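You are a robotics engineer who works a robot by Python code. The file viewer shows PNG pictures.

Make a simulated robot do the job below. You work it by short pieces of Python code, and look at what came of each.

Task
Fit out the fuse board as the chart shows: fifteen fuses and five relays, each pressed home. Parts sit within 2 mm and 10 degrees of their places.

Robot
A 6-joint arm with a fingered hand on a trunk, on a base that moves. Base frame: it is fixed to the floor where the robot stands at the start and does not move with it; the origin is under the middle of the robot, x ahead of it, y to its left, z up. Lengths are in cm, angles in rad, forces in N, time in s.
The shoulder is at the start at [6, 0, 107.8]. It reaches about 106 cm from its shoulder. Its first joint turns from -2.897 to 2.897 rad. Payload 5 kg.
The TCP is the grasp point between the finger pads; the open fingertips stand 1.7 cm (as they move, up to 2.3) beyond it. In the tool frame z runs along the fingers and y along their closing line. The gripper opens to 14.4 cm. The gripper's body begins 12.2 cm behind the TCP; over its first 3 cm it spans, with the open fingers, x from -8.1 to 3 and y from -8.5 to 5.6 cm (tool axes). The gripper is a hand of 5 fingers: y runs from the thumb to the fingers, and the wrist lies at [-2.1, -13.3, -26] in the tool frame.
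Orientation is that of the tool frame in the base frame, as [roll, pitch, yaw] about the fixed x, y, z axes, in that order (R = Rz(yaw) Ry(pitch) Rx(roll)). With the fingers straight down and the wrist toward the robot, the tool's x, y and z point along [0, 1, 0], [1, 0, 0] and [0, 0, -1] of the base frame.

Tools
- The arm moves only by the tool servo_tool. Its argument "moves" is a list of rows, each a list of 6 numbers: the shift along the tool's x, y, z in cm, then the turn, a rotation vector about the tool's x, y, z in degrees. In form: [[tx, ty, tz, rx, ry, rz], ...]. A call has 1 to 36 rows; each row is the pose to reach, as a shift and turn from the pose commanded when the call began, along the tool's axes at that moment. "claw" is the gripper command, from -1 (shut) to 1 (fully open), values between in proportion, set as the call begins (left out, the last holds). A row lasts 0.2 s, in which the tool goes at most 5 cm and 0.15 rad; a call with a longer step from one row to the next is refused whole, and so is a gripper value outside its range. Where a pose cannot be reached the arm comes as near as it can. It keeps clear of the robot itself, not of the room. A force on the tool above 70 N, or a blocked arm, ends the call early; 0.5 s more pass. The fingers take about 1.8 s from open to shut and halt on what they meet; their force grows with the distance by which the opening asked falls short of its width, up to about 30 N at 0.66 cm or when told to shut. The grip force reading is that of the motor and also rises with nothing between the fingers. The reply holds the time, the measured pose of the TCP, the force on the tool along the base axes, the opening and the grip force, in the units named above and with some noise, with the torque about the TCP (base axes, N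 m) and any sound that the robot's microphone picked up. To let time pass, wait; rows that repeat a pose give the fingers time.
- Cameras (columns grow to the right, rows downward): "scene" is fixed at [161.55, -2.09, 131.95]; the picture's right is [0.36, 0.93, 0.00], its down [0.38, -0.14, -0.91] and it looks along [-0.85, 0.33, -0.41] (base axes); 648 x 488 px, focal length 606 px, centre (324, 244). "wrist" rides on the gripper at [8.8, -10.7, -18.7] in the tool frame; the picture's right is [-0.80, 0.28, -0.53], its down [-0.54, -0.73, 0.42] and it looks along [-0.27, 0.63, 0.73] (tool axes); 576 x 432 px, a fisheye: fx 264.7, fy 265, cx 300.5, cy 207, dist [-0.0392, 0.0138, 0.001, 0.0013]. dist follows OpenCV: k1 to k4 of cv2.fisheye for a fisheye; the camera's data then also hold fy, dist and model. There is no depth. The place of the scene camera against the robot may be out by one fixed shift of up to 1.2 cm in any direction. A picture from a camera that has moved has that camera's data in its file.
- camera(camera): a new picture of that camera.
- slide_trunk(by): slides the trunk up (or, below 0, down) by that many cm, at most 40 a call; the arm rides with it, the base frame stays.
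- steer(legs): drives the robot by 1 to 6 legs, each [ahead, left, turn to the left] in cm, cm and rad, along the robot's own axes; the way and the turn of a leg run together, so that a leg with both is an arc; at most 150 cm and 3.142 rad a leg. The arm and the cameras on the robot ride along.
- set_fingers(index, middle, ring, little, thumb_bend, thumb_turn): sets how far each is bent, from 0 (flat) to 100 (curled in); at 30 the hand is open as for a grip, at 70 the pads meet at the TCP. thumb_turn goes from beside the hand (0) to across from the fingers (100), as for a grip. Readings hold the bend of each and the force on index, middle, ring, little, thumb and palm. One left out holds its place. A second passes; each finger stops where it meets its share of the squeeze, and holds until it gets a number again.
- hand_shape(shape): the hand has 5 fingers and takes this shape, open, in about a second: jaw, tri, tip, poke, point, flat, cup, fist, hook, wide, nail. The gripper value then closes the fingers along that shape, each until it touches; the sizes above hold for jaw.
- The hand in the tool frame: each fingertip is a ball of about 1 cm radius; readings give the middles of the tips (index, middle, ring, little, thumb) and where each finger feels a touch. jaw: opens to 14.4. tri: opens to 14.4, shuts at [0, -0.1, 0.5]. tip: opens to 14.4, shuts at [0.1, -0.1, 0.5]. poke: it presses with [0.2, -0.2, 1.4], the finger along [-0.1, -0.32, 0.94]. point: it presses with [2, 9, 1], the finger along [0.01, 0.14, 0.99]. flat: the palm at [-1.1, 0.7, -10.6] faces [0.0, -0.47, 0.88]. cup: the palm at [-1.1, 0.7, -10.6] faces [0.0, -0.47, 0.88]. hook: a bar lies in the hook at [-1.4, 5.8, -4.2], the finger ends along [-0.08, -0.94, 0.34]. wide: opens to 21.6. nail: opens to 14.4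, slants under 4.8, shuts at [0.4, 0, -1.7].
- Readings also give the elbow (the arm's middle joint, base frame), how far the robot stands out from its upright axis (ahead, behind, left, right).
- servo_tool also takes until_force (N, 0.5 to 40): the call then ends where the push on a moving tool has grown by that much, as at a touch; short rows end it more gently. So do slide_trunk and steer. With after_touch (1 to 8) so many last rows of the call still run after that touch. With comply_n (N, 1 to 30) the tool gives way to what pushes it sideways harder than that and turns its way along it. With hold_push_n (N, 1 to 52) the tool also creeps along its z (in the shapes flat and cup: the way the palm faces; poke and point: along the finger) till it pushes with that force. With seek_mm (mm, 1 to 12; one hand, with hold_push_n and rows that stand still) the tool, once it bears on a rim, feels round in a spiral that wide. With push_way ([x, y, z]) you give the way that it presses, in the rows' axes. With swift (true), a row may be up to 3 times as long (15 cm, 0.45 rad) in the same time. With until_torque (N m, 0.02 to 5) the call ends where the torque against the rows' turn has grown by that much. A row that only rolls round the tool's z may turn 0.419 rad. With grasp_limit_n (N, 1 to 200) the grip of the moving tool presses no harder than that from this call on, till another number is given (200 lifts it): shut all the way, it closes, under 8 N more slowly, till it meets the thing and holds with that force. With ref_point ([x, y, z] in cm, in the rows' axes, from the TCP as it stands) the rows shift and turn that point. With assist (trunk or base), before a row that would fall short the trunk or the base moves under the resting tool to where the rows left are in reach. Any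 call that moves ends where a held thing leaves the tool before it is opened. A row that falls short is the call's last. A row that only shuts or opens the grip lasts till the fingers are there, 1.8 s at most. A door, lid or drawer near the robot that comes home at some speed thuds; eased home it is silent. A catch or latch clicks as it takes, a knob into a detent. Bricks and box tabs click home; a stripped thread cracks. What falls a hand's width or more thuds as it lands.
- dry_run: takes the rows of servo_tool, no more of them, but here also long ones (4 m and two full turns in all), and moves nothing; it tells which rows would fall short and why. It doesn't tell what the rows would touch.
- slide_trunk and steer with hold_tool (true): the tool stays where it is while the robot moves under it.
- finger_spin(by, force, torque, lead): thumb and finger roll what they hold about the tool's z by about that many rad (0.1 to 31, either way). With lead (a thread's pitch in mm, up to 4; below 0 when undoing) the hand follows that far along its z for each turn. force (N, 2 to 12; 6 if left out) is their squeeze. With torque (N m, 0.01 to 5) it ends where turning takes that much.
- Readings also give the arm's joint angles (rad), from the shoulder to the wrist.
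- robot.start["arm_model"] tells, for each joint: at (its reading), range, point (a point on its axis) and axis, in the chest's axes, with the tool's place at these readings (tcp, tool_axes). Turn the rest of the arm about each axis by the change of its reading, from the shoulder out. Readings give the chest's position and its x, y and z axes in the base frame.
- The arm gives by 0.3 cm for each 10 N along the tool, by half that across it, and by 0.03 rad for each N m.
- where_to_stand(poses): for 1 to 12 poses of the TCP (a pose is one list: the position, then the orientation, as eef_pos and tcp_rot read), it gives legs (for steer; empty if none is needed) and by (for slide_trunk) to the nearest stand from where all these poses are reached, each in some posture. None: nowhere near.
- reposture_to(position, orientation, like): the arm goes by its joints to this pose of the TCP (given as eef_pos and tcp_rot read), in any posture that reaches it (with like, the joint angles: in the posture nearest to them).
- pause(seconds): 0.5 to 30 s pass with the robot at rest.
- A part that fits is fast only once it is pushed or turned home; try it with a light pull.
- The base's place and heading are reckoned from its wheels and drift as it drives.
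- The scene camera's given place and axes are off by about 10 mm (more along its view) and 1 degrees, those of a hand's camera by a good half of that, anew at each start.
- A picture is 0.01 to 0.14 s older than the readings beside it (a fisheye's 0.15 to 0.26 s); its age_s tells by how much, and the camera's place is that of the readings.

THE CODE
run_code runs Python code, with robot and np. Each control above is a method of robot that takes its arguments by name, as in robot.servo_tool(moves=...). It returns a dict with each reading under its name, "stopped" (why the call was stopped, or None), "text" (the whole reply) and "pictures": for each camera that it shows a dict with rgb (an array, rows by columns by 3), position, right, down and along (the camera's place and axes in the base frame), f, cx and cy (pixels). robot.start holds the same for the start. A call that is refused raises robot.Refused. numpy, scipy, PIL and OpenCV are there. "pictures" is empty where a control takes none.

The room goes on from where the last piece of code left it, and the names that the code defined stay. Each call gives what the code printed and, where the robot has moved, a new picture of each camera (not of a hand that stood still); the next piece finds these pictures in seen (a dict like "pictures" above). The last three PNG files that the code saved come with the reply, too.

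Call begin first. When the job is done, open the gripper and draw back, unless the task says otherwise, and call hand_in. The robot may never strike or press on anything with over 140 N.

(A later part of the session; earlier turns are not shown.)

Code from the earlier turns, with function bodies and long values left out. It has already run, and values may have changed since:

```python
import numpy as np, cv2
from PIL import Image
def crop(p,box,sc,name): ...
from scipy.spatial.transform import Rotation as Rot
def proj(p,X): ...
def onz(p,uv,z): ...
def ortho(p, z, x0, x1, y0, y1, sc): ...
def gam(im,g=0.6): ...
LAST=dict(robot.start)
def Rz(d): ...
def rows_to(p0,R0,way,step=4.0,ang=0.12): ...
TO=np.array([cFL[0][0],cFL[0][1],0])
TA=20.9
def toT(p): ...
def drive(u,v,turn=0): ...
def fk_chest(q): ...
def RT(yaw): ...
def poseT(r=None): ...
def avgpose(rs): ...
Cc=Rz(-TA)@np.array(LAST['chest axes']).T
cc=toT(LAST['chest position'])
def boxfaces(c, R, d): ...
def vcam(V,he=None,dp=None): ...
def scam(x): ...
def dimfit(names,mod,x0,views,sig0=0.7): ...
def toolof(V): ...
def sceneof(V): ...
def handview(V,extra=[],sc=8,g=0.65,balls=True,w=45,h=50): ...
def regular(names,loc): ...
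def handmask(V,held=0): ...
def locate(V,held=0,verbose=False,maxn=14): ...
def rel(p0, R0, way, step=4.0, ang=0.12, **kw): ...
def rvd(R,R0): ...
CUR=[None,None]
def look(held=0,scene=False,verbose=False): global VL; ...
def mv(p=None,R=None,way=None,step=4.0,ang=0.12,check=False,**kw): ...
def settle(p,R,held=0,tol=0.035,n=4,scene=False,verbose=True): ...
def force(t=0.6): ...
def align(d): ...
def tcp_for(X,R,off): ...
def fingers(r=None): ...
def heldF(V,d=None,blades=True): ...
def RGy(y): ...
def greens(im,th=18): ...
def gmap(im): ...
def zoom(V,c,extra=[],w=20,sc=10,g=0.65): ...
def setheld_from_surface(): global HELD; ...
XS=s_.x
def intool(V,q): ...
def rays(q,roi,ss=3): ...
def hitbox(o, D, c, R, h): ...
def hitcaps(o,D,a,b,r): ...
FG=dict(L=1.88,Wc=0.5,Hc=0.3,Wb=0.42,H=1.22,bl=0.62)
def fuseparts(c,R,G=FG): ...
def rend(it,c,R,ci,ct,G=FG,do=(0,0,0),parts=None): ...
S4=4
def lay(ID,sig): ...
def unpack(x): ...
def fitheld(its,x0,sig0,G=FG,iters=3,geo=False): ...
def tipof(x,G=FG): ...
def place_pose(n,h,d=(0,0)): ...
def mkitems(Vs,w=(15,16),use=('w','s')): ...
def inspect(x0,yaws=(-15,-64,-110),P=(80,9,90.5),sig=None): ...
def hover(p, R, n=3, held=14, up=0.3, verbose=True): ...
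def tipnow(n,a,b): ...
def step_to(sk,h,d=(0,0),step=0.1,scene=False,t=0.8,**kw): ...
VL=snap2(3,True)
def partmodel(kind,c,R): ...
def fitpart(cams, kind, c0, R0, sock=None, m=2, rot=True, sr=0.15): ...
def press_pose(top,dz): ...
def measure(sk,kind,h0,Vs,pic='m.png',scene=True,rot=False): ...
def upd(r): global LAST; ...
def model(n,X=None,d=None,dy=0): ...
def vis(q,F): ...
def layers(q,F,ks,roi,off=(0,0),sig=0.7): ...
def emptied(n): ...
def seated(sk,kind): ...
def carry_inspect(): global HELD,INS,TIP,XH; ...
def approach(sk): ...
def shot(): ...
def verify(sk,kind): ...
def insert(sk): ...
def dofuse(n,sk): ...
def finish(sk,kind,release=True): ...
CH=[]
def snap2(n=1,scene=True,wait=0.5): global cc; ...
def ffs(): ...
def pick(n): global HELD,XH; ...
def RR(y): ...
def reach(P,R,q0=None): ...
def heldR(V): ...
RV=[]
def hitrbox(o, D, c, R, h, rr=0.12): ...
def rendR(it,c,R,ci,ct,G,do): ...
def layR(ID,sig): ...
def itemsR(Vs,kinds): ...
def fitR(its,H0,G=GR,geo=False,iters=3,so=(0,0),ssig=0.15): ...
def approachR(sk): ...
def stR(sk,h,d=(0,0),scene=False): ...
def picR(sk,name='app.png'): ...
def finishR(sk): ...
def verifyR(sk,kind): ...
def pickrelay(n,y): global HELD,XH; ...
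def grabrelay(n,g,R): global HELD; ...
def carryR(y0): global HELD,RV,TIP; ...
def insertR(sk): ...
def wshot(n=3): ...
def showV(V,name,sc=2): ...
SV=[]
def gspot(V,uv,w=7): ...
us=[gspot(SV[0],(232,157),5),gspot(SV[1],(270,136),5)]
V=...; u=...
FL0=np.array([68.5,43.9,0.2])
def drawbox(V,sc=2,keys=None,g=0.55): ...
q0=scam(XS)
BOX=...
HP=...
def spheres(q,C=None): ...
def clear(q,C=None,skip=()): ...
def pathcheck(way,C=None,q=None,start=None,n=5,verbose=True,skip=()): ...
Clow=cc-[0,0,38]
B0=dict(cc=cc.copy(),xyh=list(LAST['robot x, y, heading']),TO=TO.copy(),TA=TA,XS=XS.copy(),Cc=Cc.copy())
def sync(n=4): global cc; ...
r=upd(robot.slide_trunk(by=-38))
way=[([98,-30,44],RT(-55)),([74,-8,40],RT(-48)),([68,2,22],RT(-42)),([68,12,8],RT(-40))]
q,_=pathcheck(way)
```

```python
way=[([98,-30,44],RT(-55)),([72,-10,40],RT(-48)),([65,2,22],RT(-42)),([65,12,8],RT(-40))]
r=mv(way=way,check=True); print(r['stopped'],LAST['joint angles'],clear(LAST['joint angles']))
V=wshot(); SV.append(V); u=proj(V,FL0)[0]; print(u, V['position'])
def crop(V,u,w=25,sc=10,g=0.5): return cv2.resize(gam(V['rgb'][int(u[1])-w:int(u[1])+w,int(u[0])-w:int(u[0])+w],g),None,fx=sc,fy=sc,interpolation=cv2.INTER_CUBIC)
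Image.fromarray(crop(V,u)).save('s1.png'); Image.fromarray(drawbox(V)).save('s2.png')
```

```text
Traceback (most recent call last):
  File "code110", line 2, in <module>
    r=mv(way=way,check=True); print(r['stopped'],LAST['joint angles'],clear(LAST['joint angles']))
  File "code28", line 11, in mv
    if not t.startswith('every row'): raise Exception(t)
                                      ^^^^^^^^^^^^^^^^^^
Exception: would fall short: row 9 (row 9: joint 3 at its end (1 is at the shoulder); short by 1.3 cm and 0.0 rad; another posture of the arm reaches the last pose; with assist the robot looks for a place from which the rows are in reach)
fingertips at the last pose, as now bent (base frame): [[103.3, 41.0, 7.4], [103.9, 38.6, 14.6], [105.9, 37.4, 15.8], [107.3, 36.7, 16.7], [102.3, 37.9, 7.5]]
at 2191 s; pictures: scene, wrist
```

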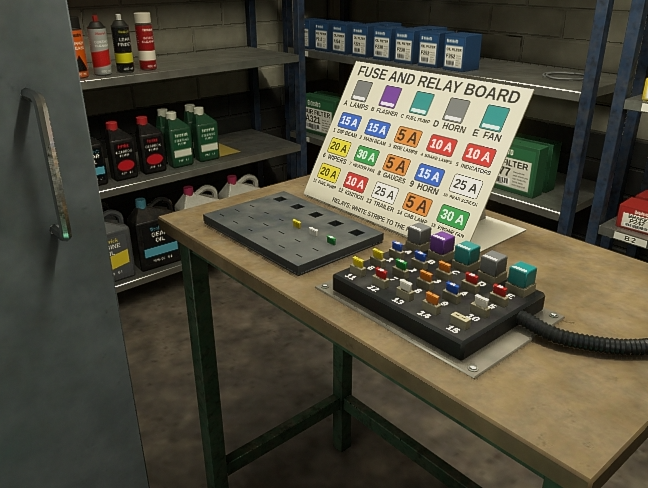

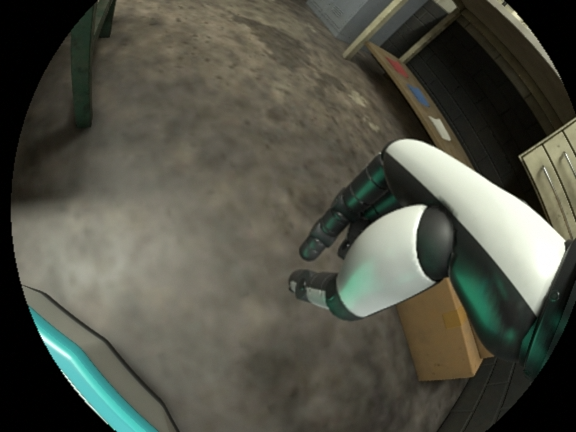

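```python
way=[([100,-28,42],RT(-55)),([87,-15,40],RT(-52)),([73,-7,38],RT(-48)),([66,2,22],RT(-42)),([65,12,8],RT(-40))]
q,o=pathcheck(way); assert min(a[0][0] for a in o)>5
r=mv(way=way,check=True); print(r['stopped'],LAST['joint angles'],clear(LAST['joint angles']))
V=wshot(); SV.append(V); u=proj(V,FL0)[0]; print(u, V['position'])
def crop(V,u,w=25,sc=10,g=0.5): return cv2.resize(gam(V['rgb'][int(u[1])-w:int(u[1])+w,int(u[0])-w:int(u[0])+w],g),None,fx=sc,fy=sc,interpolation=cv2.INTER_CUBIC)
Image.fromarray(crop(V,u)).save('s1.png'); Image.fromarray(drawbox(V)).save('s2.png')
```

```text
[100. -28.  42.] [ 1.09 -0.02  0.    2.41  0.56  0.16 -0.73] ((29.4, 'hand10', 'FR'), np.float64(0.0))
[ 87. -15.  40.] [ 0.56  0.01  0.    2.44 -1.3   0.26  1.44] ((14.4, 'hand2', 'FR'), np.float64(0.0))
[73. -7. 38.] [ 0.13  0.12  0.    2.37 -1.41  0.49  1.74] ((8.2, 'hand2', 'FR'), np.float64(0.0))
[66.  2. 22.] [-0.03  0.68  0.    2.09 -1.97  0.52  2.38] ((8.4, 'hand2', 'FR'), np.float64(0.0))
[65. 12.  8.] [-0.04  1.16  0.    1.58 -1.93  0.5   2.33] ((8.8, 'hand4', 'FR'), np.float64(0.0))
None [-0.033, 1.164, 0.0, 1.571, -1.927, 0.492, 2.323] (9.6, 'hand4', 'FR')
[237.898  84.512] [51.412  9.669 26.61 ]
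at 2199 s; pictures: scene, wrist, s1.png, s2.png
```

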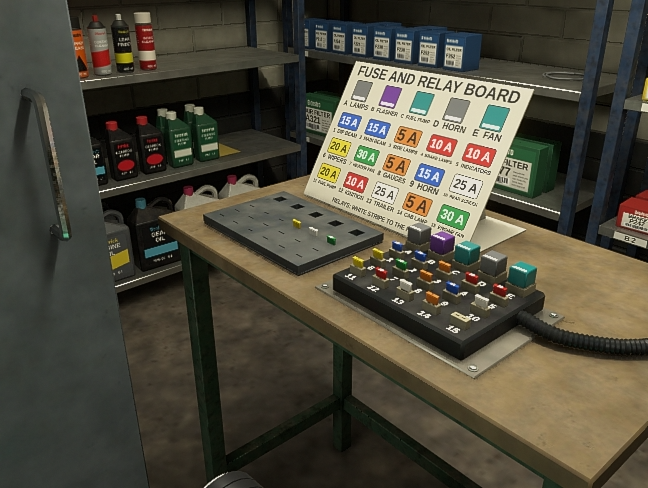

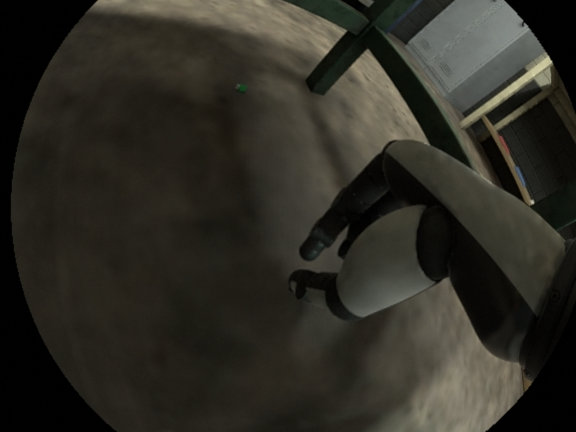

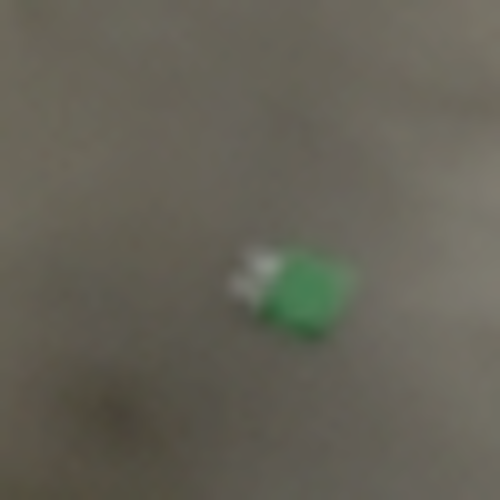

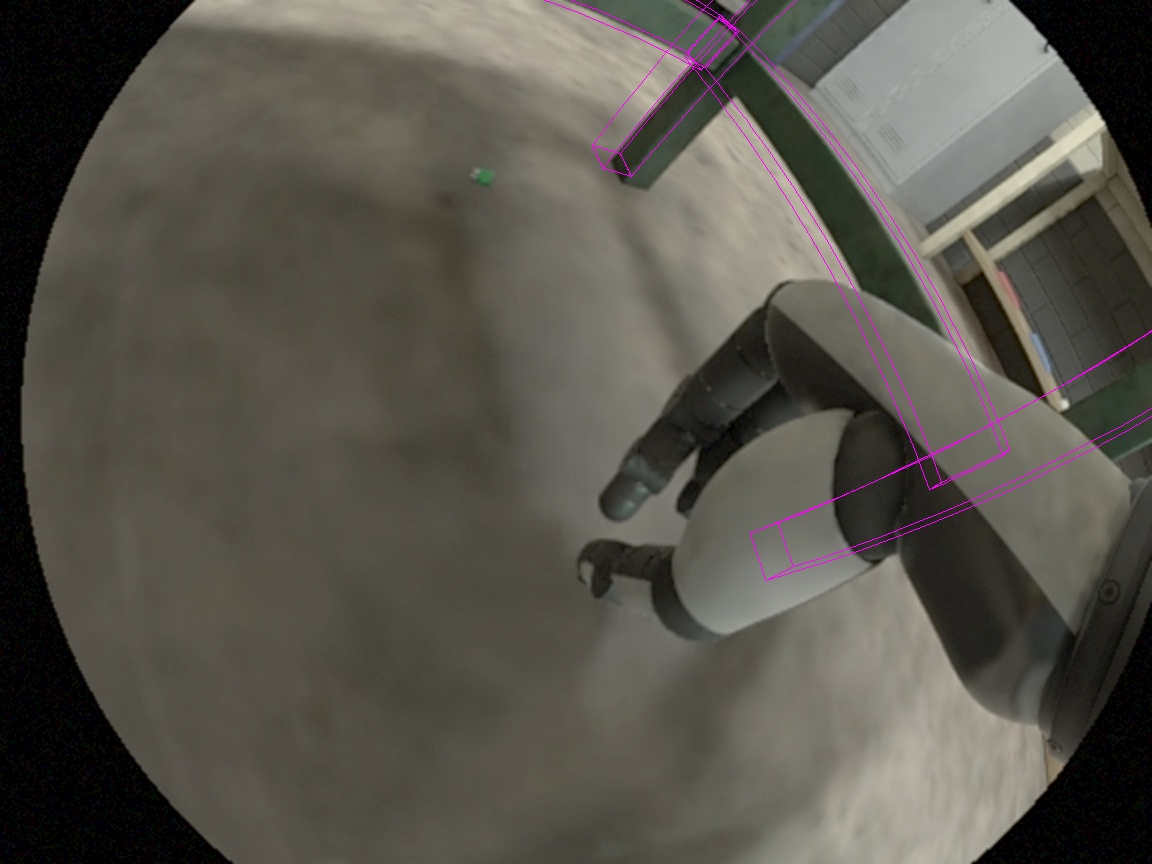

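```python
c=onz(V,gspot(V,(242,88),6),0.3); print(c)
def orth(V,c,z,w=3,sc=80,g=0.5):
    im=gam(ortho(V,z,c[0]-w,c[0]+w,c[1]-w,c[1]+w,sc),g).copy()
    for k in range(-w,w+1):
        p=int((k+w)*sc); im[p-1:p+1,::8]=(255,0,255); im[::8,p-1:p+1]=(255,0,255)
    return im
Image.fromarray(np.hstack([orth(V,c,0.3),orth(SV[1],onz(SV[1],us[1],0.3),0.3)])).save('s1.png')
print('BR leg foot',[onz(V,uv,0).round(1) for uv in((305.5,80),(311,91),(324,95))])
Image.fromarray(cv2.resize(gam(V['rgb'][:130,250:450],0.5),None,fx=6,fy=6,interpolation=cv2.INTER_CUBIC)).save('s2.png')
```

```text
[69.093 43.059  0.3  ]
BR leg foot [array([86. , 50.9,  0. ]), array([86. , 47.2,  0. ]), array([89.7, 47.1,  0. ])]
at 2199 s; pictures: s1.png, s2.png
```

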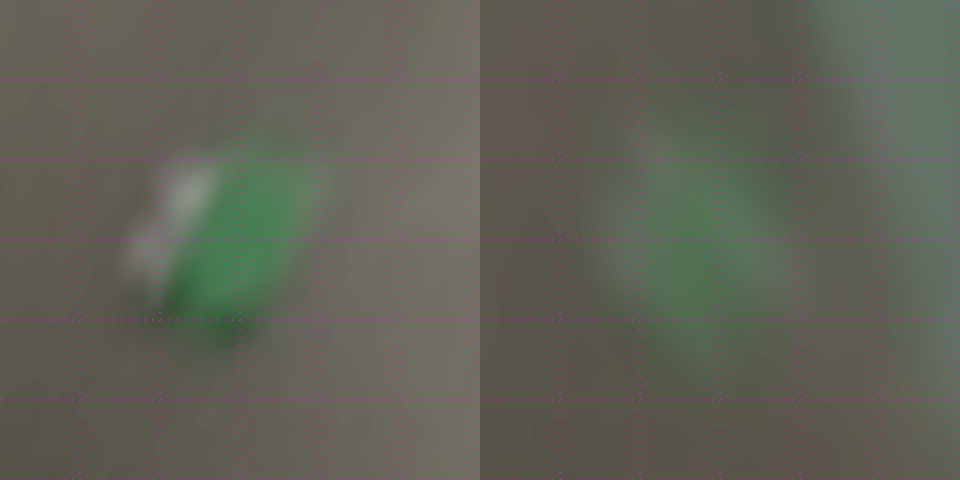

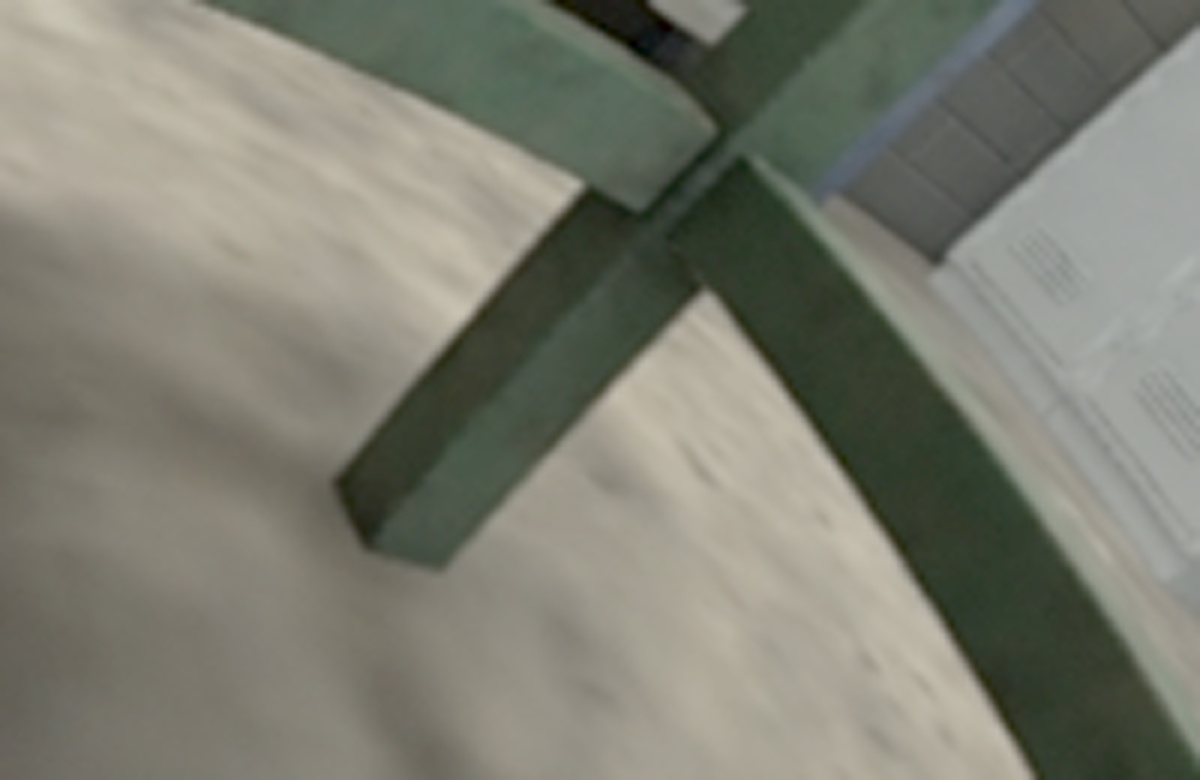

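```python
BOX['rB']=[4,88,47.5,51,15.3,20.5]; BOX['BR']=[86,90,47,51,0,83]; BOX['top'][2]=2; BOX['apF'][2]=4.5
r=mv([68,12,5],RT(-32),check=True); r=upd(robot.hand_shape(shape='nail')); print(r['stopped'],r['bend'])
for cl in(-0.3,-0.45,-0.55,-0.65,-0.75,-0.85):
    mv(claw=cl,grasp_limit_n=3); force(0.5); print(cl,fingers(),LAST['bend'])
mv(claw=-0.55); force(0.5); print(np.array(LAST['fingertips']))
for dv in(0,8,16,23): print(dv,clear(LAST['joint angles'],cc+[0,dv,0]),clear(LAST['joint angles'],cc+[0,dv,0],skip=('rB','rR','FR','BR')))
```

```text
None [31.0, 93.0, 95.0, 96.0, 31.0, 97.0]
-0.3 gap 5.03 gf 0.1 ff [0.1, 0.0] tips [-0.03  3.47 -1.44  0.2  -3.69 -1.49] touch None [65.0, 93.0, 95.0, 96.0, 47.0, 100.0]
-0.45 gap 4.02 gf 0.1 ff [0.0, 0.0] tips [ 0.17  2.98 -1.54  0.16 -3.13 -1.84] touch None [70.0, 93.0, 95.0, 96.0, 48.0, 100.0]
-0.55 gap 3.39 gf 0.1 ff [0.0, 0.1] tips [ 0.24  2.75 -1.62  0.28 -2.69 -1.84] touch None [71.0, 93.0, 95.0, 96.0, 48.0, 100.0]
-0.65 gap 2.55 gf 0.0 ff [0.0, 0.1] tips [ 0.28  2.23 -1.54  0.3  -2.3  -1.82] touch None [72.0, 93.0, 95.0, 96.0, 48.0, 100.0]
-0.75 gap 1.88 gf 0.1 ff [0.1, 0.1] tips [ 0.41  2.02 -1.58  0.45 -1.98 -1.81] touch None [72.0, 93.0, 95.0, 96.0, 50.0, 100.0]
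-0.85 gap 1.13 gf 0.1 ff [0.0, 0.0] tips [ 0.37  1.58 -1.6   0.44 -1.75 -1.81] touch None [73.0, 93.0, 95.0, 96.0, 53.0, 100.0]
[[ 0.34  2.61 -1.62]
 [-1.26 -0.57 -6.66]
 [-3.5  -1.05 -7.78]
 [-5.07 -1.18 -8.73]
 [ 0.26 -2.79 -1.81]]
0 (6.9, 'hand4', 'FR') (15.7, 'elbow', 'apF')
8 (7.1, 'hand5', 'rR') (9.3, 'elbow', 'apF')
16 (3.3, 'upper', 'apF') (3.3, 'upper', 'apF')
23 (0.8, 'upper', 'apF') (0.8, 'upper', 'apF')
at 2214 s; pictures: scene, wrist
```

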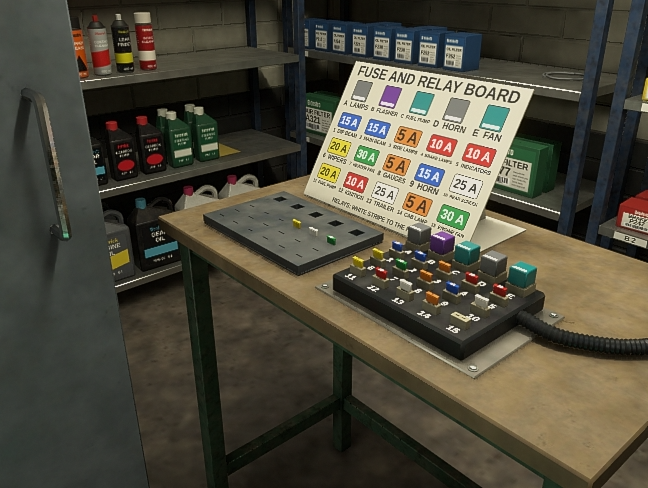

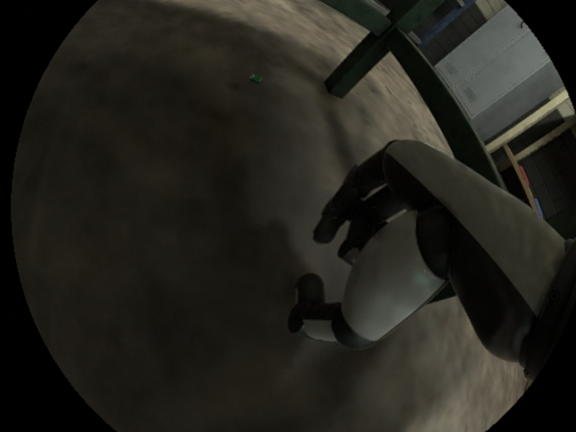

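```python
HP=[([0.3,2.5,-1.8],1.4),([0.3,-2.6,-1.8],1.4),([0.8,5,-4],1.5),([1.2,6.8,-7],1.6),([1.3,5,-10.8],1.8),([-2,5,-6],2.5),([-5.5,4,-7],2.6),([-5,4,-10.5],2.2),([0.5,1,-12],2.6),([-4,1,-12],2.6),([0,-5,-4],2),([0,-5.5,-10],3.3),([-1.5,-5,-15],4.5),([8.8,-10.7,-18.7],3.5),([4,-11,-22],3.5),([-2,-8,-19],5)]
for B in([62,-37],[62,-39],[62,-41],[62,-43]):
    C=np.r_[B,cc[2]]; print(B)
    for P in([69.1,43.1,-0.3],[69.1,43.1,1],[72,40,1.5],[70,37,4]):
        qq,e=reach(np.array(P)-(C-cc),RT(-30)); print('  ',P,qq,e,clear(qq,C),clear(qq,C,skip=('rB','rR','FR','BR')))
```

```text
[62, -37]
   [69.1, 43.1, -0.3] [ 0.04  1.52  0.    1.04 -1.66  0.33  1.89] 0.0 (2.8, 'hand8', 'rB') (11.4, 'elbow', 'apF')
   [69.1, 43.1, 1] [ 0.04  1.48  0.    1.07 -1.66  0.33  1.9 ] 0.0 (1.1, 'hand8', 'rB') (9.9, 'upper', 'apF')
   [72, 40, 1.5] [ 0.09  1.41  0.    1.24 -2.02  0.32  2.23] 0.0 (2.7, 'hand4', 'rB') (7.5, 'elbow', 'apF')
   [70, 37, 4] [ 0.06  1.29  0.    1.43 -2.21  0.37  2.42] 0.0 (3.2, 'upper', 'apF') (3.2, 'upper', 'apF')
[62, -39]
   [69.1, 43.1, -0.3] [ 0.04  1.57  0.    0.91 -1.43  0.34  1.64] 0.0 (2.0, 'hand8', 'rB') (13.3, 'elbow', 'apF')
   [69.1, 43.1, 1] [ 0.04  1.53  0.    0.96 -1.44  0.34  1.66] 0.0 (1.5, 'hand8', 'rB') (11.8, 'upper', 'apF')
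   [72, 40, 1.5] [ 0.09  1.45  0.    1.14 -1.8   0.3   2.02] 0.0 (2.7, 'hand4', 'rB') (9.0, 'upper', 'apF')
   [70, 37, 4] [ 0.06  1.32  0.    1.35 -2.05  0.35  2.28] 0.0 (4.0, 'hand4', 'rB') (4.5, 'elbow', 'apF')
[62, -41]
   [69.1, 43.1, -0.3] [ 0.04  1.64  0.    0.76 -1.19  0.37  1.39] 0.0 (2.2, 'hand8', 'rB') (16.0, 'upper', 'apF')
   [69.1, 43.1, 1] [ 0.04  1.59  0.    0.82 -1.22  0.37  1.41] 0.0 (1.3, 'hand8', 'rB') (14.2, 'upper', 'apF')
   [72, 40, 1.5] [ 0.08  1.49  0.    1.03 -1.57  0.3   1.77] 0.0 (2.0, 'hand4', 'rB') (10.7, 'upper', 'apF')
   [70, 37, 4] [ 0.06  1.36  0.    1.26 -1.87  0.33  2.1 ] 0.0 (4.3, 'hand4', 'rB') (6.3, 'elbow', 'apF')
[62, -43]
   [69.1, 43.1, -0.3] [ 0.04  1.74  0.    0.56 -0.97  0.44  1.11] 0.0 (2.6, 'hand8', 'rB') (20.0, 'upper', 'apF')
   [69.1, 43.1, 1] [ 0.04  1.68  0.    0.64 -1.01  0.43  1.16] 0.0 (1.7, 'hand8', 'rB') (17.9, 'elbow', 'apF')
   [72, 40, 1.5] [ 0.08  1.55  0.    0.9  -1.32  0.32  1.51] 0.0 (2.2, 'hand4', 'rB') (13.3, 'upper', 'apF')
   [70, 37, 4] [ 0.05  1.4   0.    1.16 -1.67  0.32  1.9 ] 0.0 (4.0, 'hand4', 'rB') (8.2, 'upper', 'apF')
at 2214 s; pictures: none, as the robot has not moved
```

```python
r=mv([69.5,19,2.5],RT(-30),check=True,step=2,until_force=8); print(r['stopped'],LAST['joint angles'])
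print([clear(LAST['joint angles'],cc+np.array([2,18.6,0])*t) for t in(0,0.5,0.8,1)])
x,y,h=LAST['robot x, y, heading']; d=Rz(-np.degrees(h))@Rz(TA)@np.array([2,18.6,0])
r=upd(robot.steer(legs=[[float(d[0]),float(d[1]),0.0]],until_force=10)); print(r['stopped']); sync()
V=wshot(4); SV.append(V); u=proj(V,c)[0]; c=onz(V,gspot(V,u,12),0.3); print(c,u)
Image.fromarray(np.hstack([orth(V,c,0.35,g=0.45),crop(V,u,24,10,0.45)])).save('s1.png'); Image.fromarray(drawbox(V,g=0.45)).save('s2.png')
```

```text
None [0.08, 1.395, 0.0, 1.213, -1.874, 0.312, 2.087]
[(6.6, 'hand7', 'rR'), (5.6, 'hand7', 'rR'), (5.1, 'hand7', 'rR'), (3.7, 'hand4', 'rB')]
None
chest [ 62.32 -40.52  59.65] tool [71.8  37.4   2.47] [0.08, 1.396, 0.0, 1.211, -1.878, 0.314, 2.093]
[69.341 43.562  0.3  ] [255.958 214.26 ]
at 2226 s; pictures: scene, wrist, s1.png, s2.png
```

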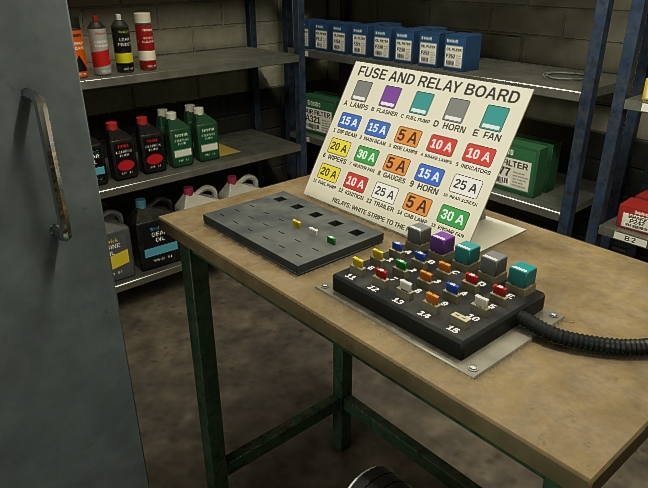

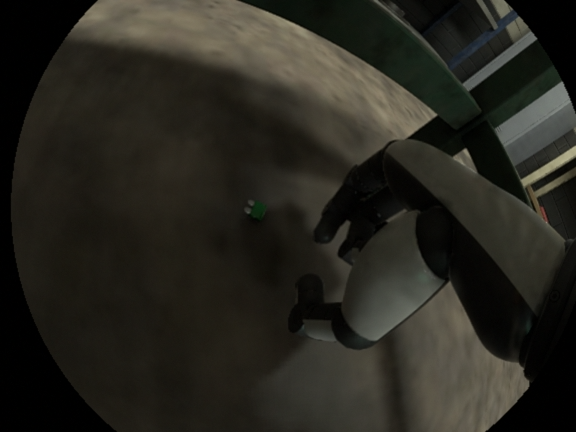

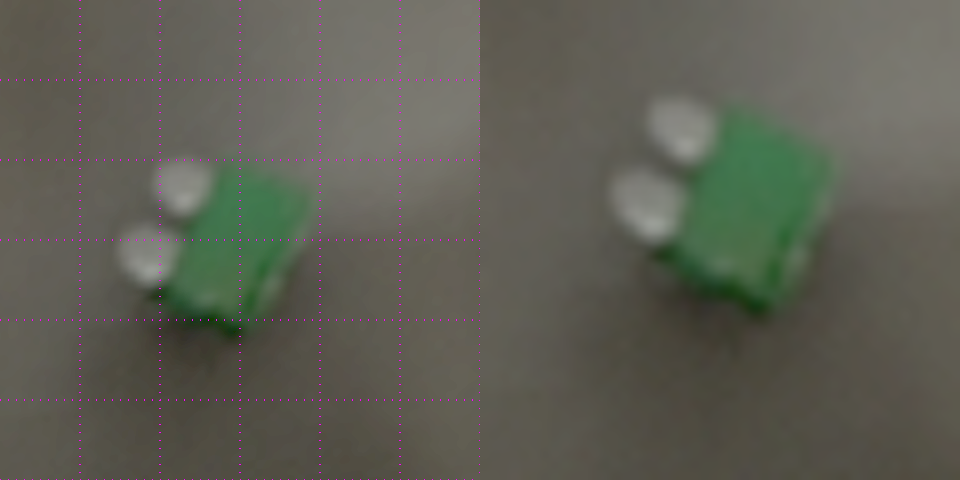

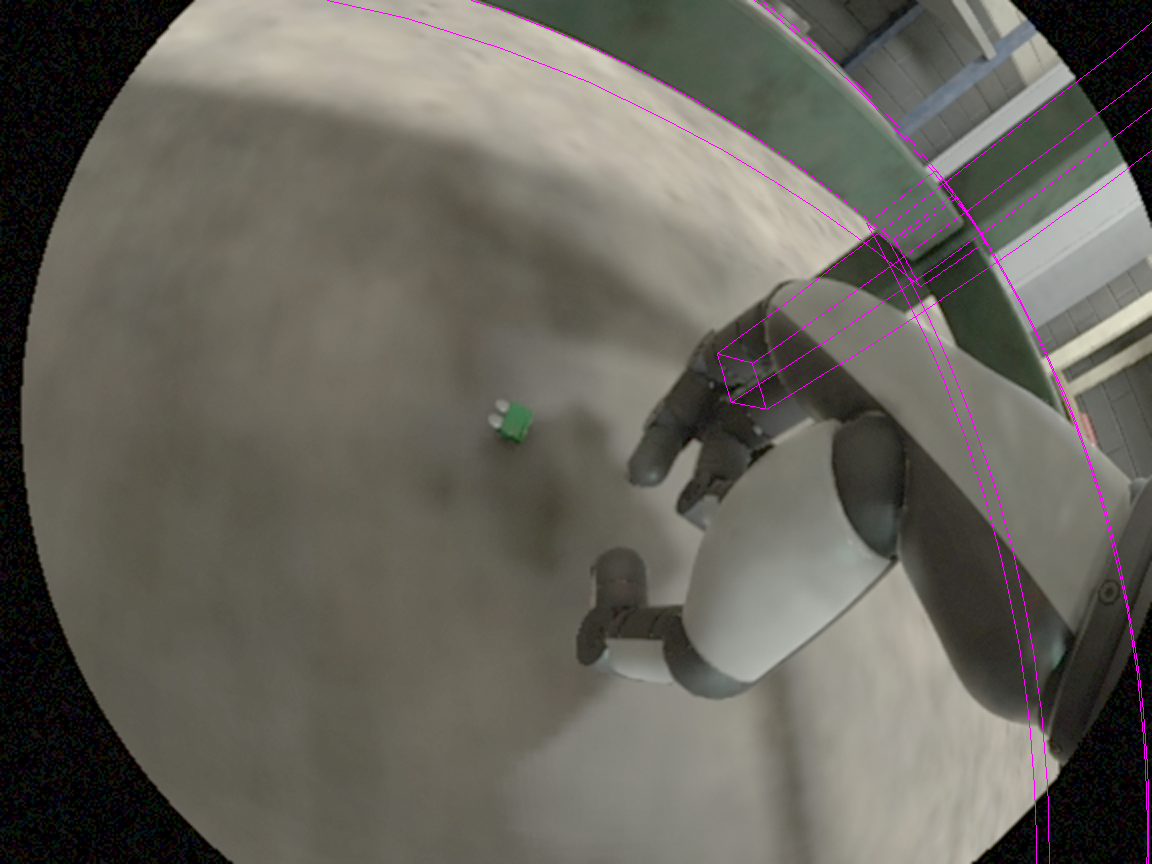

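```python
def newCc(n=6):
    global Cc
    Ms=[Rz(-TA)@np.array(upd(robot.pause(seconds=0.5))['chest axes']).T for i in range(n)]; Cc=Rot.from_matrix(Ms).mean().as_matrix(); print('Cc',rvd(Cc,B0['Cc']).round(2))
newCc(3); RN=RT(-26)
mv([73,40,1.2],RN,step=1,until_force=6,check=True); print(force(0.6).round(1),LAST['stopped'])
for z in(0.6,0.45,0.3,0.15,0,-0.15,-0.3,-0.45,-0.6,-0.75,-0.9):
    mv([73,40,z],RN,step=0.2); F=force(0.6); print(z,poseT()[0].round(2),F.round(1),fingers())
    if F[2]>2.5: break
V=snap2(3,False); V0=V; q=vcam(V); u=proj(q,c)[0]; c1=onz(q,gspot(q,u,12),0.35); print(c1,toolof(V)[0])
Image.fromarray(np.hstack([orth(q,c1,0.35,g=0.45),crop(q,proj(q,toolof(V)[0]+[0,0,1])[0],60,4,0.45)])).save('s1.png')
mv([73,40,z+1.0],RN,step=0.3)
```

```text
Cc [-0.07 -0.01 -0.1 ]
[-0.1  0.2  0.4] None
0.6 [72.97 39.98  0.7 ] [ 0.4 -0.3  0. ] gap 2.91 gf 0.0 ff [0.0, 0.1] tips [ 0.34  2.61 -1.62  0.26 -2.79 -1.81] touch None
0.45 [73.02 40.    0.64] [-0.3  0.1  0.1] gap 2.91 gf 0.1 ff [0.1, 0.1] tips [ 0.34  2.61 -1.62  0.26 -2.79 -1.81] touch None
0.3 [73.   40.09  0.52] [-0.1  0.1 -0. ] gap 2.91 gf 0.0 ff [0.0, 0.0] tips [ 0.34  2.61 -1.62  0.26 -2.79 -1.81] touch None
0.15 [73.13 40.08  0.4 ] [ 0.  -0.2  0. ] gap 2.91 gf 0.1 ff [0.1, 0.0] tips [ 0.34  2.61 -1.62  0.26 -2.79 -1.81] touch None
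0 [72.94 40.14  0.04] [-0.3  0.2 -0.4] gap 2.91 gf 0.1 ff [0.0, 0.1] tips [ 0.34  2.61 -1.62  0.26 -2.79 -1.81] touch None
-0.15 [73.   40.23 -0.04] [-0.1  0.1 -0.3] gap 2.91 gf 0.0 ff [0.1, 0.0] tips [ 0.34  2.61 -1.62  0.26 -2.79 -1.81] touch None
-0.3 [72.95 40.14 -0.37] [0.1 0.  0.4] gap 2.91 gf 0.0 ff [0.0, 0.1] tips [ 0.34  2.61 -1.62  0.26 -2.79 -1.81] touch None
-0.45 [73.05 40.1  -0.41] [-0.3 -0.2 -0.2] gap 2.91 gf 0.0 ff [0.0, 0.0] tips [ 0.34  2.61 -1.62  0.26 -2.79 -1.81] touch None
-0.6 [72.99 40.15 -0.39] [-0.2 -0.   0. ] gap 2.91 gf 0.1 ff [0.1, 0.0] tips [ 0.34  2.61 -1.62  0.26 -2.79 -1.81] touch None
-0.75 [72.97 40.16 -0.6 ] [-0.2 -1.3  1.3] gap 3.26 gf 0.1 ff [1.8, 0.1] tips [ 0.34  2.61 -1.62  0.26 -2.79 -1.81] touch [[0.84, 2.01, -0.56], None]
-0.9 [72.97 40.16 -0.63] [-0.5 -1.1  4.3] gap 3.24 gf 0.0 ff [4.6, 0.0] tips [ 0.34  2.61 -1.62  0.26 -2.79 -1.81] touch [[0.82, 1.96, -0.52], None]
[68.613 43.397  0.35 ] [72.954 40.205 -0.603]
at 2246 s; pictures: scene, wrist, s1.png
```

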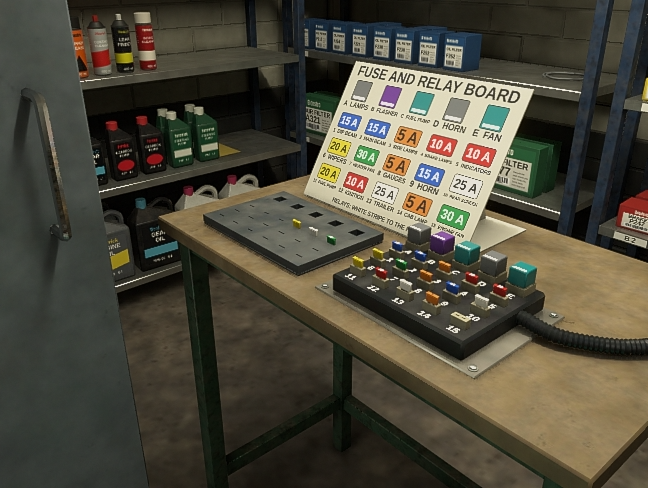

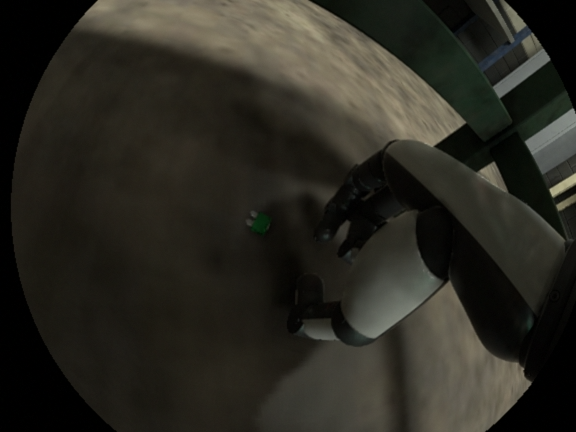

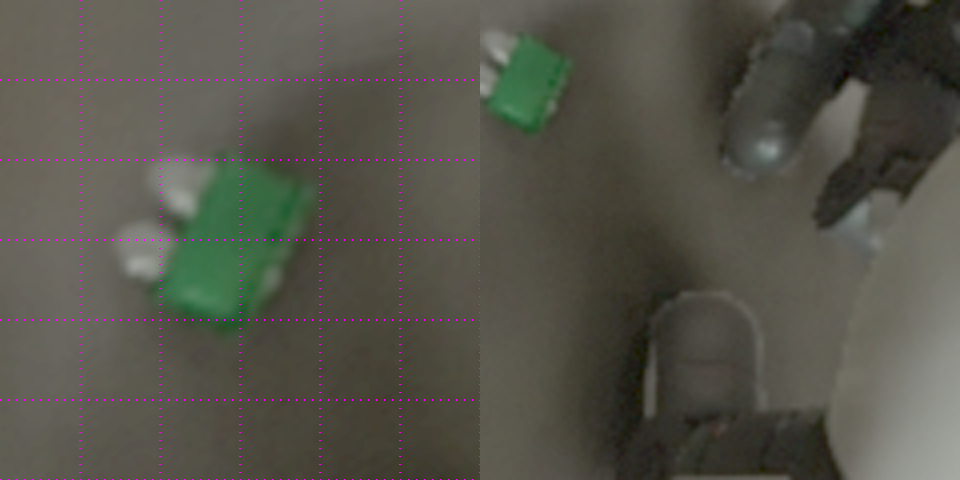

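```python
RN=RT(-26)@Rot.from_rotvec(np.radians([-2,0,0])).as_matrix()
mv([73,40,0.2],RN,step=0.5,claw=-0.62,grasp_limit_n=3); force(0.5); CUR[0],CUR[1]=poseT(); print(fingers())
for z in(-0.2,-0.35,-0.5,-0.65,-0.8,-0.95):
    mv([73,40,z],RN,step=0.2); F=force(0.6); print(z,poseT()[0].round(2),F.round(1),fingers())
    if F[2]>3: break
print(rvd(poseT()[1],RT(-26)))
mv([73,40,z+1.2],RN,step=0.3); print(poseT()[0])
```

```text
gap 2.92 gf 0.0 ff [0.1, 0.1] tips [ 0.24  2.41 -1.69  0.29 -2.44 -1.81] touch None
-0.2 [72.9  40.   -0.17] [ 0.4  0.1 -0.3] gap 2.92 gf 0.1 ff [0.1, 0.0] tips [ 0.24  2.41 -1.69  0.29 -2.44 -1.81] touch None
-0.35 [72.96 40.14 -0.26] [ 0.2  0.1 -0. ] gap 2.92 gf 0.0 ff [0.0, 0.1] tips [ 0.24  2.41 -1.69  0.29 -2.44 -1.81] touch None
-0.5 [72.85 40.05 -0.42] [-0.1  0.   0. ] gap 2.92 gf 0.1 ff [0.0, 0.0] tips [ 0.24  2.41 -1.69  0.29 -2.44 -1.81] touch None
-0.65 [72.93 39.98 -0.59] [-0.1 -0.  -0.2] gap 2.92 gf 0.1 ff [0.0, 0.0] tips [ 0.24  2.41 -1.69  0.29 -2.44 -1.81] touch None
-0.8 [72.98 40.05 -0.51] [-0.1 -0.2  2.4] gap 2.70 gf 0.1 ff [1.5, 1.8] tips [ 0.24  2.41 -1.69  0.36 -2.53 -1.68] touch [[0.9, 1.85, -0.53], [0.27, -2.38, -0.62]]
-0.95 [72.99 40.1  -0.53] [ 0.9 -0.7  4.4] gap 2.79 gf 0.1 ff [2.4, 2.9] tips [ 0.24  2.41 -1.69  0.34 -2.43 -1.79] touch [[0.85, 1.77, -0.6], [0.3, -2.47, -0.63]]
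[ 1.626 -0.664  0.08 ]
[72.86  39.961  0.36 ]
at 2256 s; pictures: scene, wrist
```

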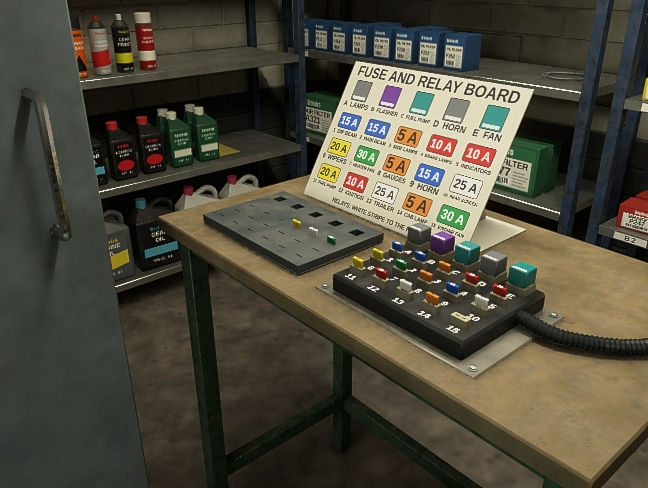

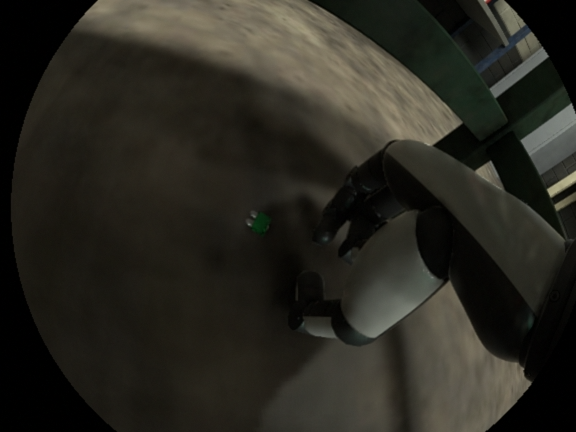

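```python
print(FG)
def flatfuse(c,yaw):
    # cap-top centre and rotation of a fuse lying flat; c is the middle of its body, blades along the tool x at this yaw
    b=RT(yaw)[:,0]; l=RT(yaw)[:,1]; R=np.stack([l,np.cross(-b,l),-b],1); return np.array(c)-b*FG['H']/2,R
def fuselines(top,R): 
    F=[]
    for c_,h,_ in fuseparts(top,R): F+=boxfaces(c_+R@[0,0,h[2]],R,2*h)
    return F
def fitflat(V,c,yaw,name='s1.png',w=18):
    q=vcam(V); k=proj(q,c)[0].astype(int); roi=(k[0]-w,k[1]-w,k[0]+w,k[1]+w); it=dict(o=q['position'],D=rays(q,roi,S4)); I=q['rgb'][roi[1]:roi[3],roi[0]:roi[2]].astype(float); far=np.array([0,0,999.])
    def LL(x): return lay(rend(it,*flatfuse([x[0],x[1],c[2]],x[2]*30),far,far),0.85)[...,[0,3,4,5,6]]
    x=np.r_[c[:2],yaw/30]
    for rep in range(2):
        mk=cv2.dilate((LL(x)[...,1:].sum(-1)>0.25).astype(np.uint8),cv2.getStructuringElement(cv2.MORPH_ELLIPSE,(7,7)))>0
        def f(x):
            A=LL(x)[mk]; mu=I[mk].mean(0); col=np.linalg.solve(A.T@A+0.05*np.eye(5),A.T@(I[mk]-mu)); return (A@col+mu-I[mk]).ravel()
        for i in range(6):
            J=np.stack([(f(x+d)-f(x-d))/0.08 for d in np.eye(3)*0.04],1); dx=-np.linalg.lstsq(J,f(x),rcond=None)[0]; x=x+np.clip(dx,-0.15,0.15)
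    c2=np.r_[x[:2],c[2]]; print('flat fuse',c2.round(2),'yaw %.1f'%(x[2]*30),'rms %.1f'%f(x).std())
    if name: Image.fromarray(np.hstack([zoom(V,c2,e,w=40,sc=6,g=0.45) for e in([],[fuselines(*flatfuse(c2,x[2]*30))])])).save(name)
    return c2,x[2]*30
cf,yf=fitflat(V0,np.r_[c1[:2],0.18],-26)
RN=RT(yf)@Rot.from_rotvec(np.radians([-2,0,0])).as_matrix(); g=cf-RT(yf)@[0.4,0,0]; g[2]=0.3
print(pathcheck([(g,RN)]))
r=mv(g,RN,step=0.6,until_force=3,check=True); print(r['stopped'],force(0.6).round(1),fingers())
V=snap2(3,False); CUR[0],CUR[1]=toolof(V); cf,yf=fitflat(V,cf,yf,'s2.png'); print('in tool',CUR[1].T@(cf-CUR[0]),rvd(CUR[1],RT(yf)))
```

```text
{'L': 1.84, 'Wc': 0.52, 'Hc': 0.28, 'Wb': 0.4, 'H': 1.18, 'bl': 0.62}
flat fuse [68.47 43.36  0.18] yaw -27.5 rms 6.7
[68.8 43.2  0.3] [ 0.03  1.58  0.    0.88 -1.49  0.33  1.68] ((1.8, 'hand4', 'rB'), np.float64(0.0))
(array([ 0.03,  1.58,  0.  ,  0.88, -1.49,  0.33,  1.68]), [((1.8, 'hand4', 'rB'), np.float64(0.0))])
None [ 0.3  0.1 -0.2] gap 2.83 gf 0.1 ff [0.1, 0.0] tips [ 0.24  2.41 -1.69  0.3  -2.65 -1.75] touch None
flat fuse [68.49 43.44  0.18] yaw -26.0 rms 5.3
in tool [0.29  0.05  0.193] [ 1.777 -0.709 -1.503]
at 2260 s; pictures: scene, wrist, s1.png, s2.png
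```

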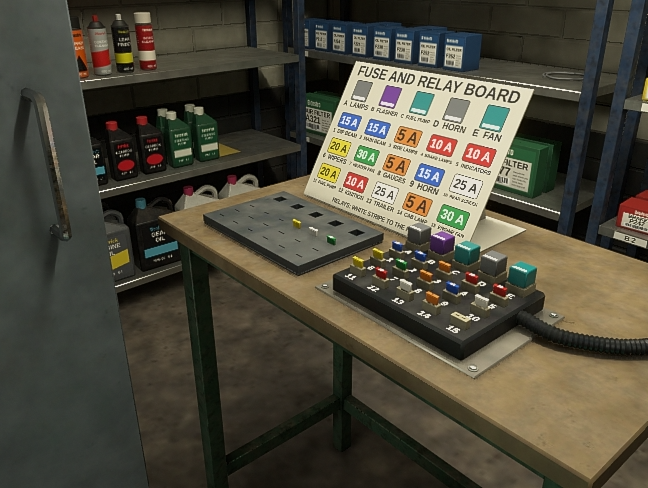

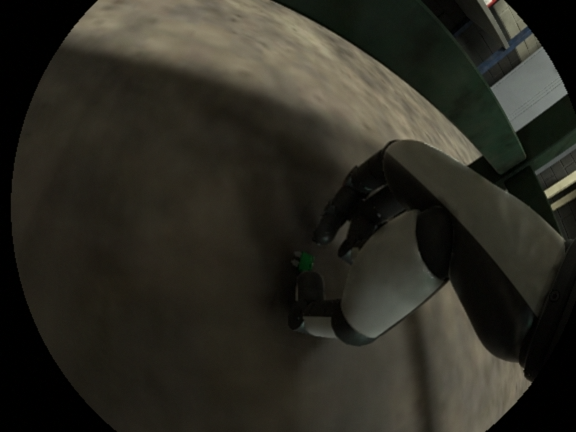

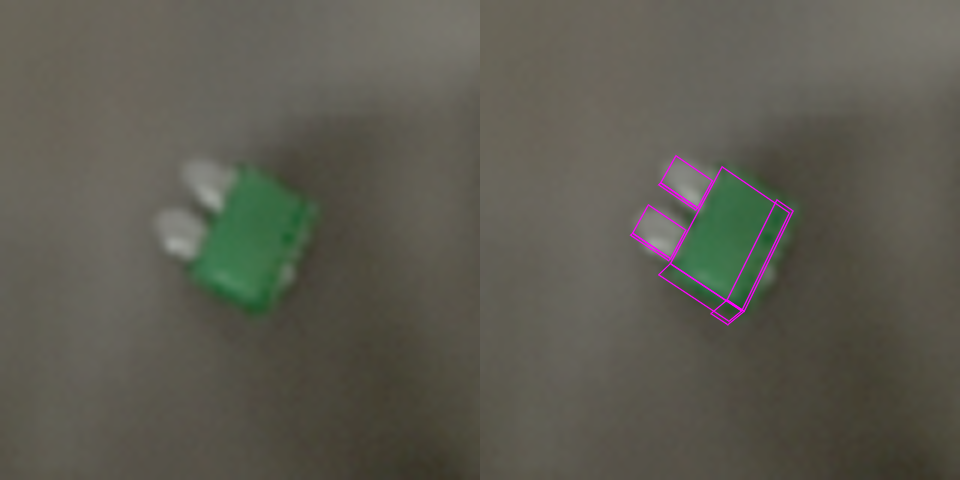

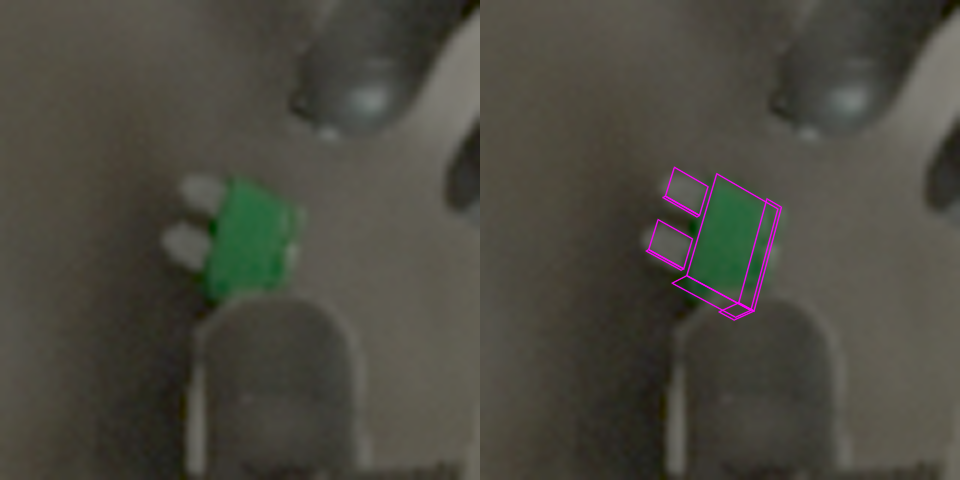

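```python
RN=RT(-26.8)@Rot.from_rotvec(np.radians([-2,0,0])).as_matrix(); g=cf-RT(-26.8)@[0.42,-0.06,0]
for z in(0.0,-0.35,-0.6,-0.75,-0.88,-1.0):
    mv([g[0],g[1],z],RN,step=0.25); F=force(0.6); print(z,poseT()[0].round(2),F.round(1),fingers())
    if F[2]>2.3: break
V=snap2(2,False); a,b=toolof(V); cf2,yf2=fitflat(V,cf,yf,'s1.png'); e=b.T@(cf2-a); print('in tool',e)
assert abs(e[0]-0.42)<0.22 and abs(e[1])<0.3
r=upd(robot.servo_tool(moves=[[0]*6]*10,claw=-1,grasp_limit_n=5,hold_push_n=3)); print(r['stopped'],r['text'][:600]); F=force(0.6); print(F.round(1),fingers())
V=snap2(3,False); CUR[0],CUR[1]=toolof(V); print(CUR[0]); Image.fromarray(zoom(V,CUR[0]+[0,0,0.8],w=40,sc=8,g=0.45)).save('s2.png')
```

```text
0.0 [68.9  43.26  0.09] [-0.4  0.5  0.2] gap 2.83 gf 0.1 ff [0.0, 0.0] tips [ 0.24  2.41 -1.69  0.3  -2.65 -1.75] touch None
-0.35 [68.97 43.23 -0.32] [ 0.  -0.   0.2] gap 2.83 gf 0.0 ff [0.0, 0.1] tips [ 0.24  2.41 -1.69  0.3  -2.65 -1.75] touch None
-0.6 [68.88 43.32 -0.54] [ 0.2  0.1 -0. ] gap 2.91 gf 0.0 ff [0.0, 0.0] tips [ 0.24  2.41 -1.69  0.27 -2.53 -1.83] touch None
-0.75 [68.93 43.49 -0.59] [ 0.4 -0.8  3. ] gap 2.67 gf 0.0 ff [1.8, 1.2] tips [ 0.24  2.41 -1.69  0.27 -2.53 -1.83] touch [[0.83, 1.81, -0.57], [0.31, -2.5, -0.74]]
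flat fuse [68.55 43.47  0.18] yaw -26.2 rms 5.1
in tool [ 0.354 -0.097 -0.836]
None clock: 2268.6
eef_pos: [95.29, 70.2, -0.61]
tcp_rot: [3.109, -0.003, 3.034]
ft_force: [0.4, 1.4, 2.9]
mean force: [0.09, 1.36, 3.07]
wrist_torque: [0.04, 0.04, -0.02]
finger_gap: 1.26
finger_force: 5.1
shape: nail
bend: [73.0, 100.0, 100.0, 100.0, 51.0, 100.0]
finger forces: [7.5, 0.1, 0.0, 0.1, 4.8, 0.1]
fingertips: [[0.41, 1.61, -1.57], [-1.28, -0.4, -8.08], [-3.55, -0.83, -9.09], [-5.22, -0.87, -9.82], [0.33, -1.88, -1.79]]
touch: [[0.28, 0.86, -0.72], -, -, -, [-0.23, -1.08, -0.76]]
joint angles: [0.035, 1.62, 0.0, 0.827, -1.435, 0.316, 1.62]
elbow: [105.53, 28.09, 54.35]
joints allow a tu
[1.2 1.4 3.1] gap 1.26 gf 5.2 ff [7.4, 4.8] tips [ 0.41  1.61 -1.57  0.33 -1.88 -1.79] touch [[0.24, 0.92, -0.76], [-0.26, -1.12, -0.79]]
[68.878 43.424 -0.627]
at 2271 s; pictures: scene, wrist, s1.png, s2.png
```

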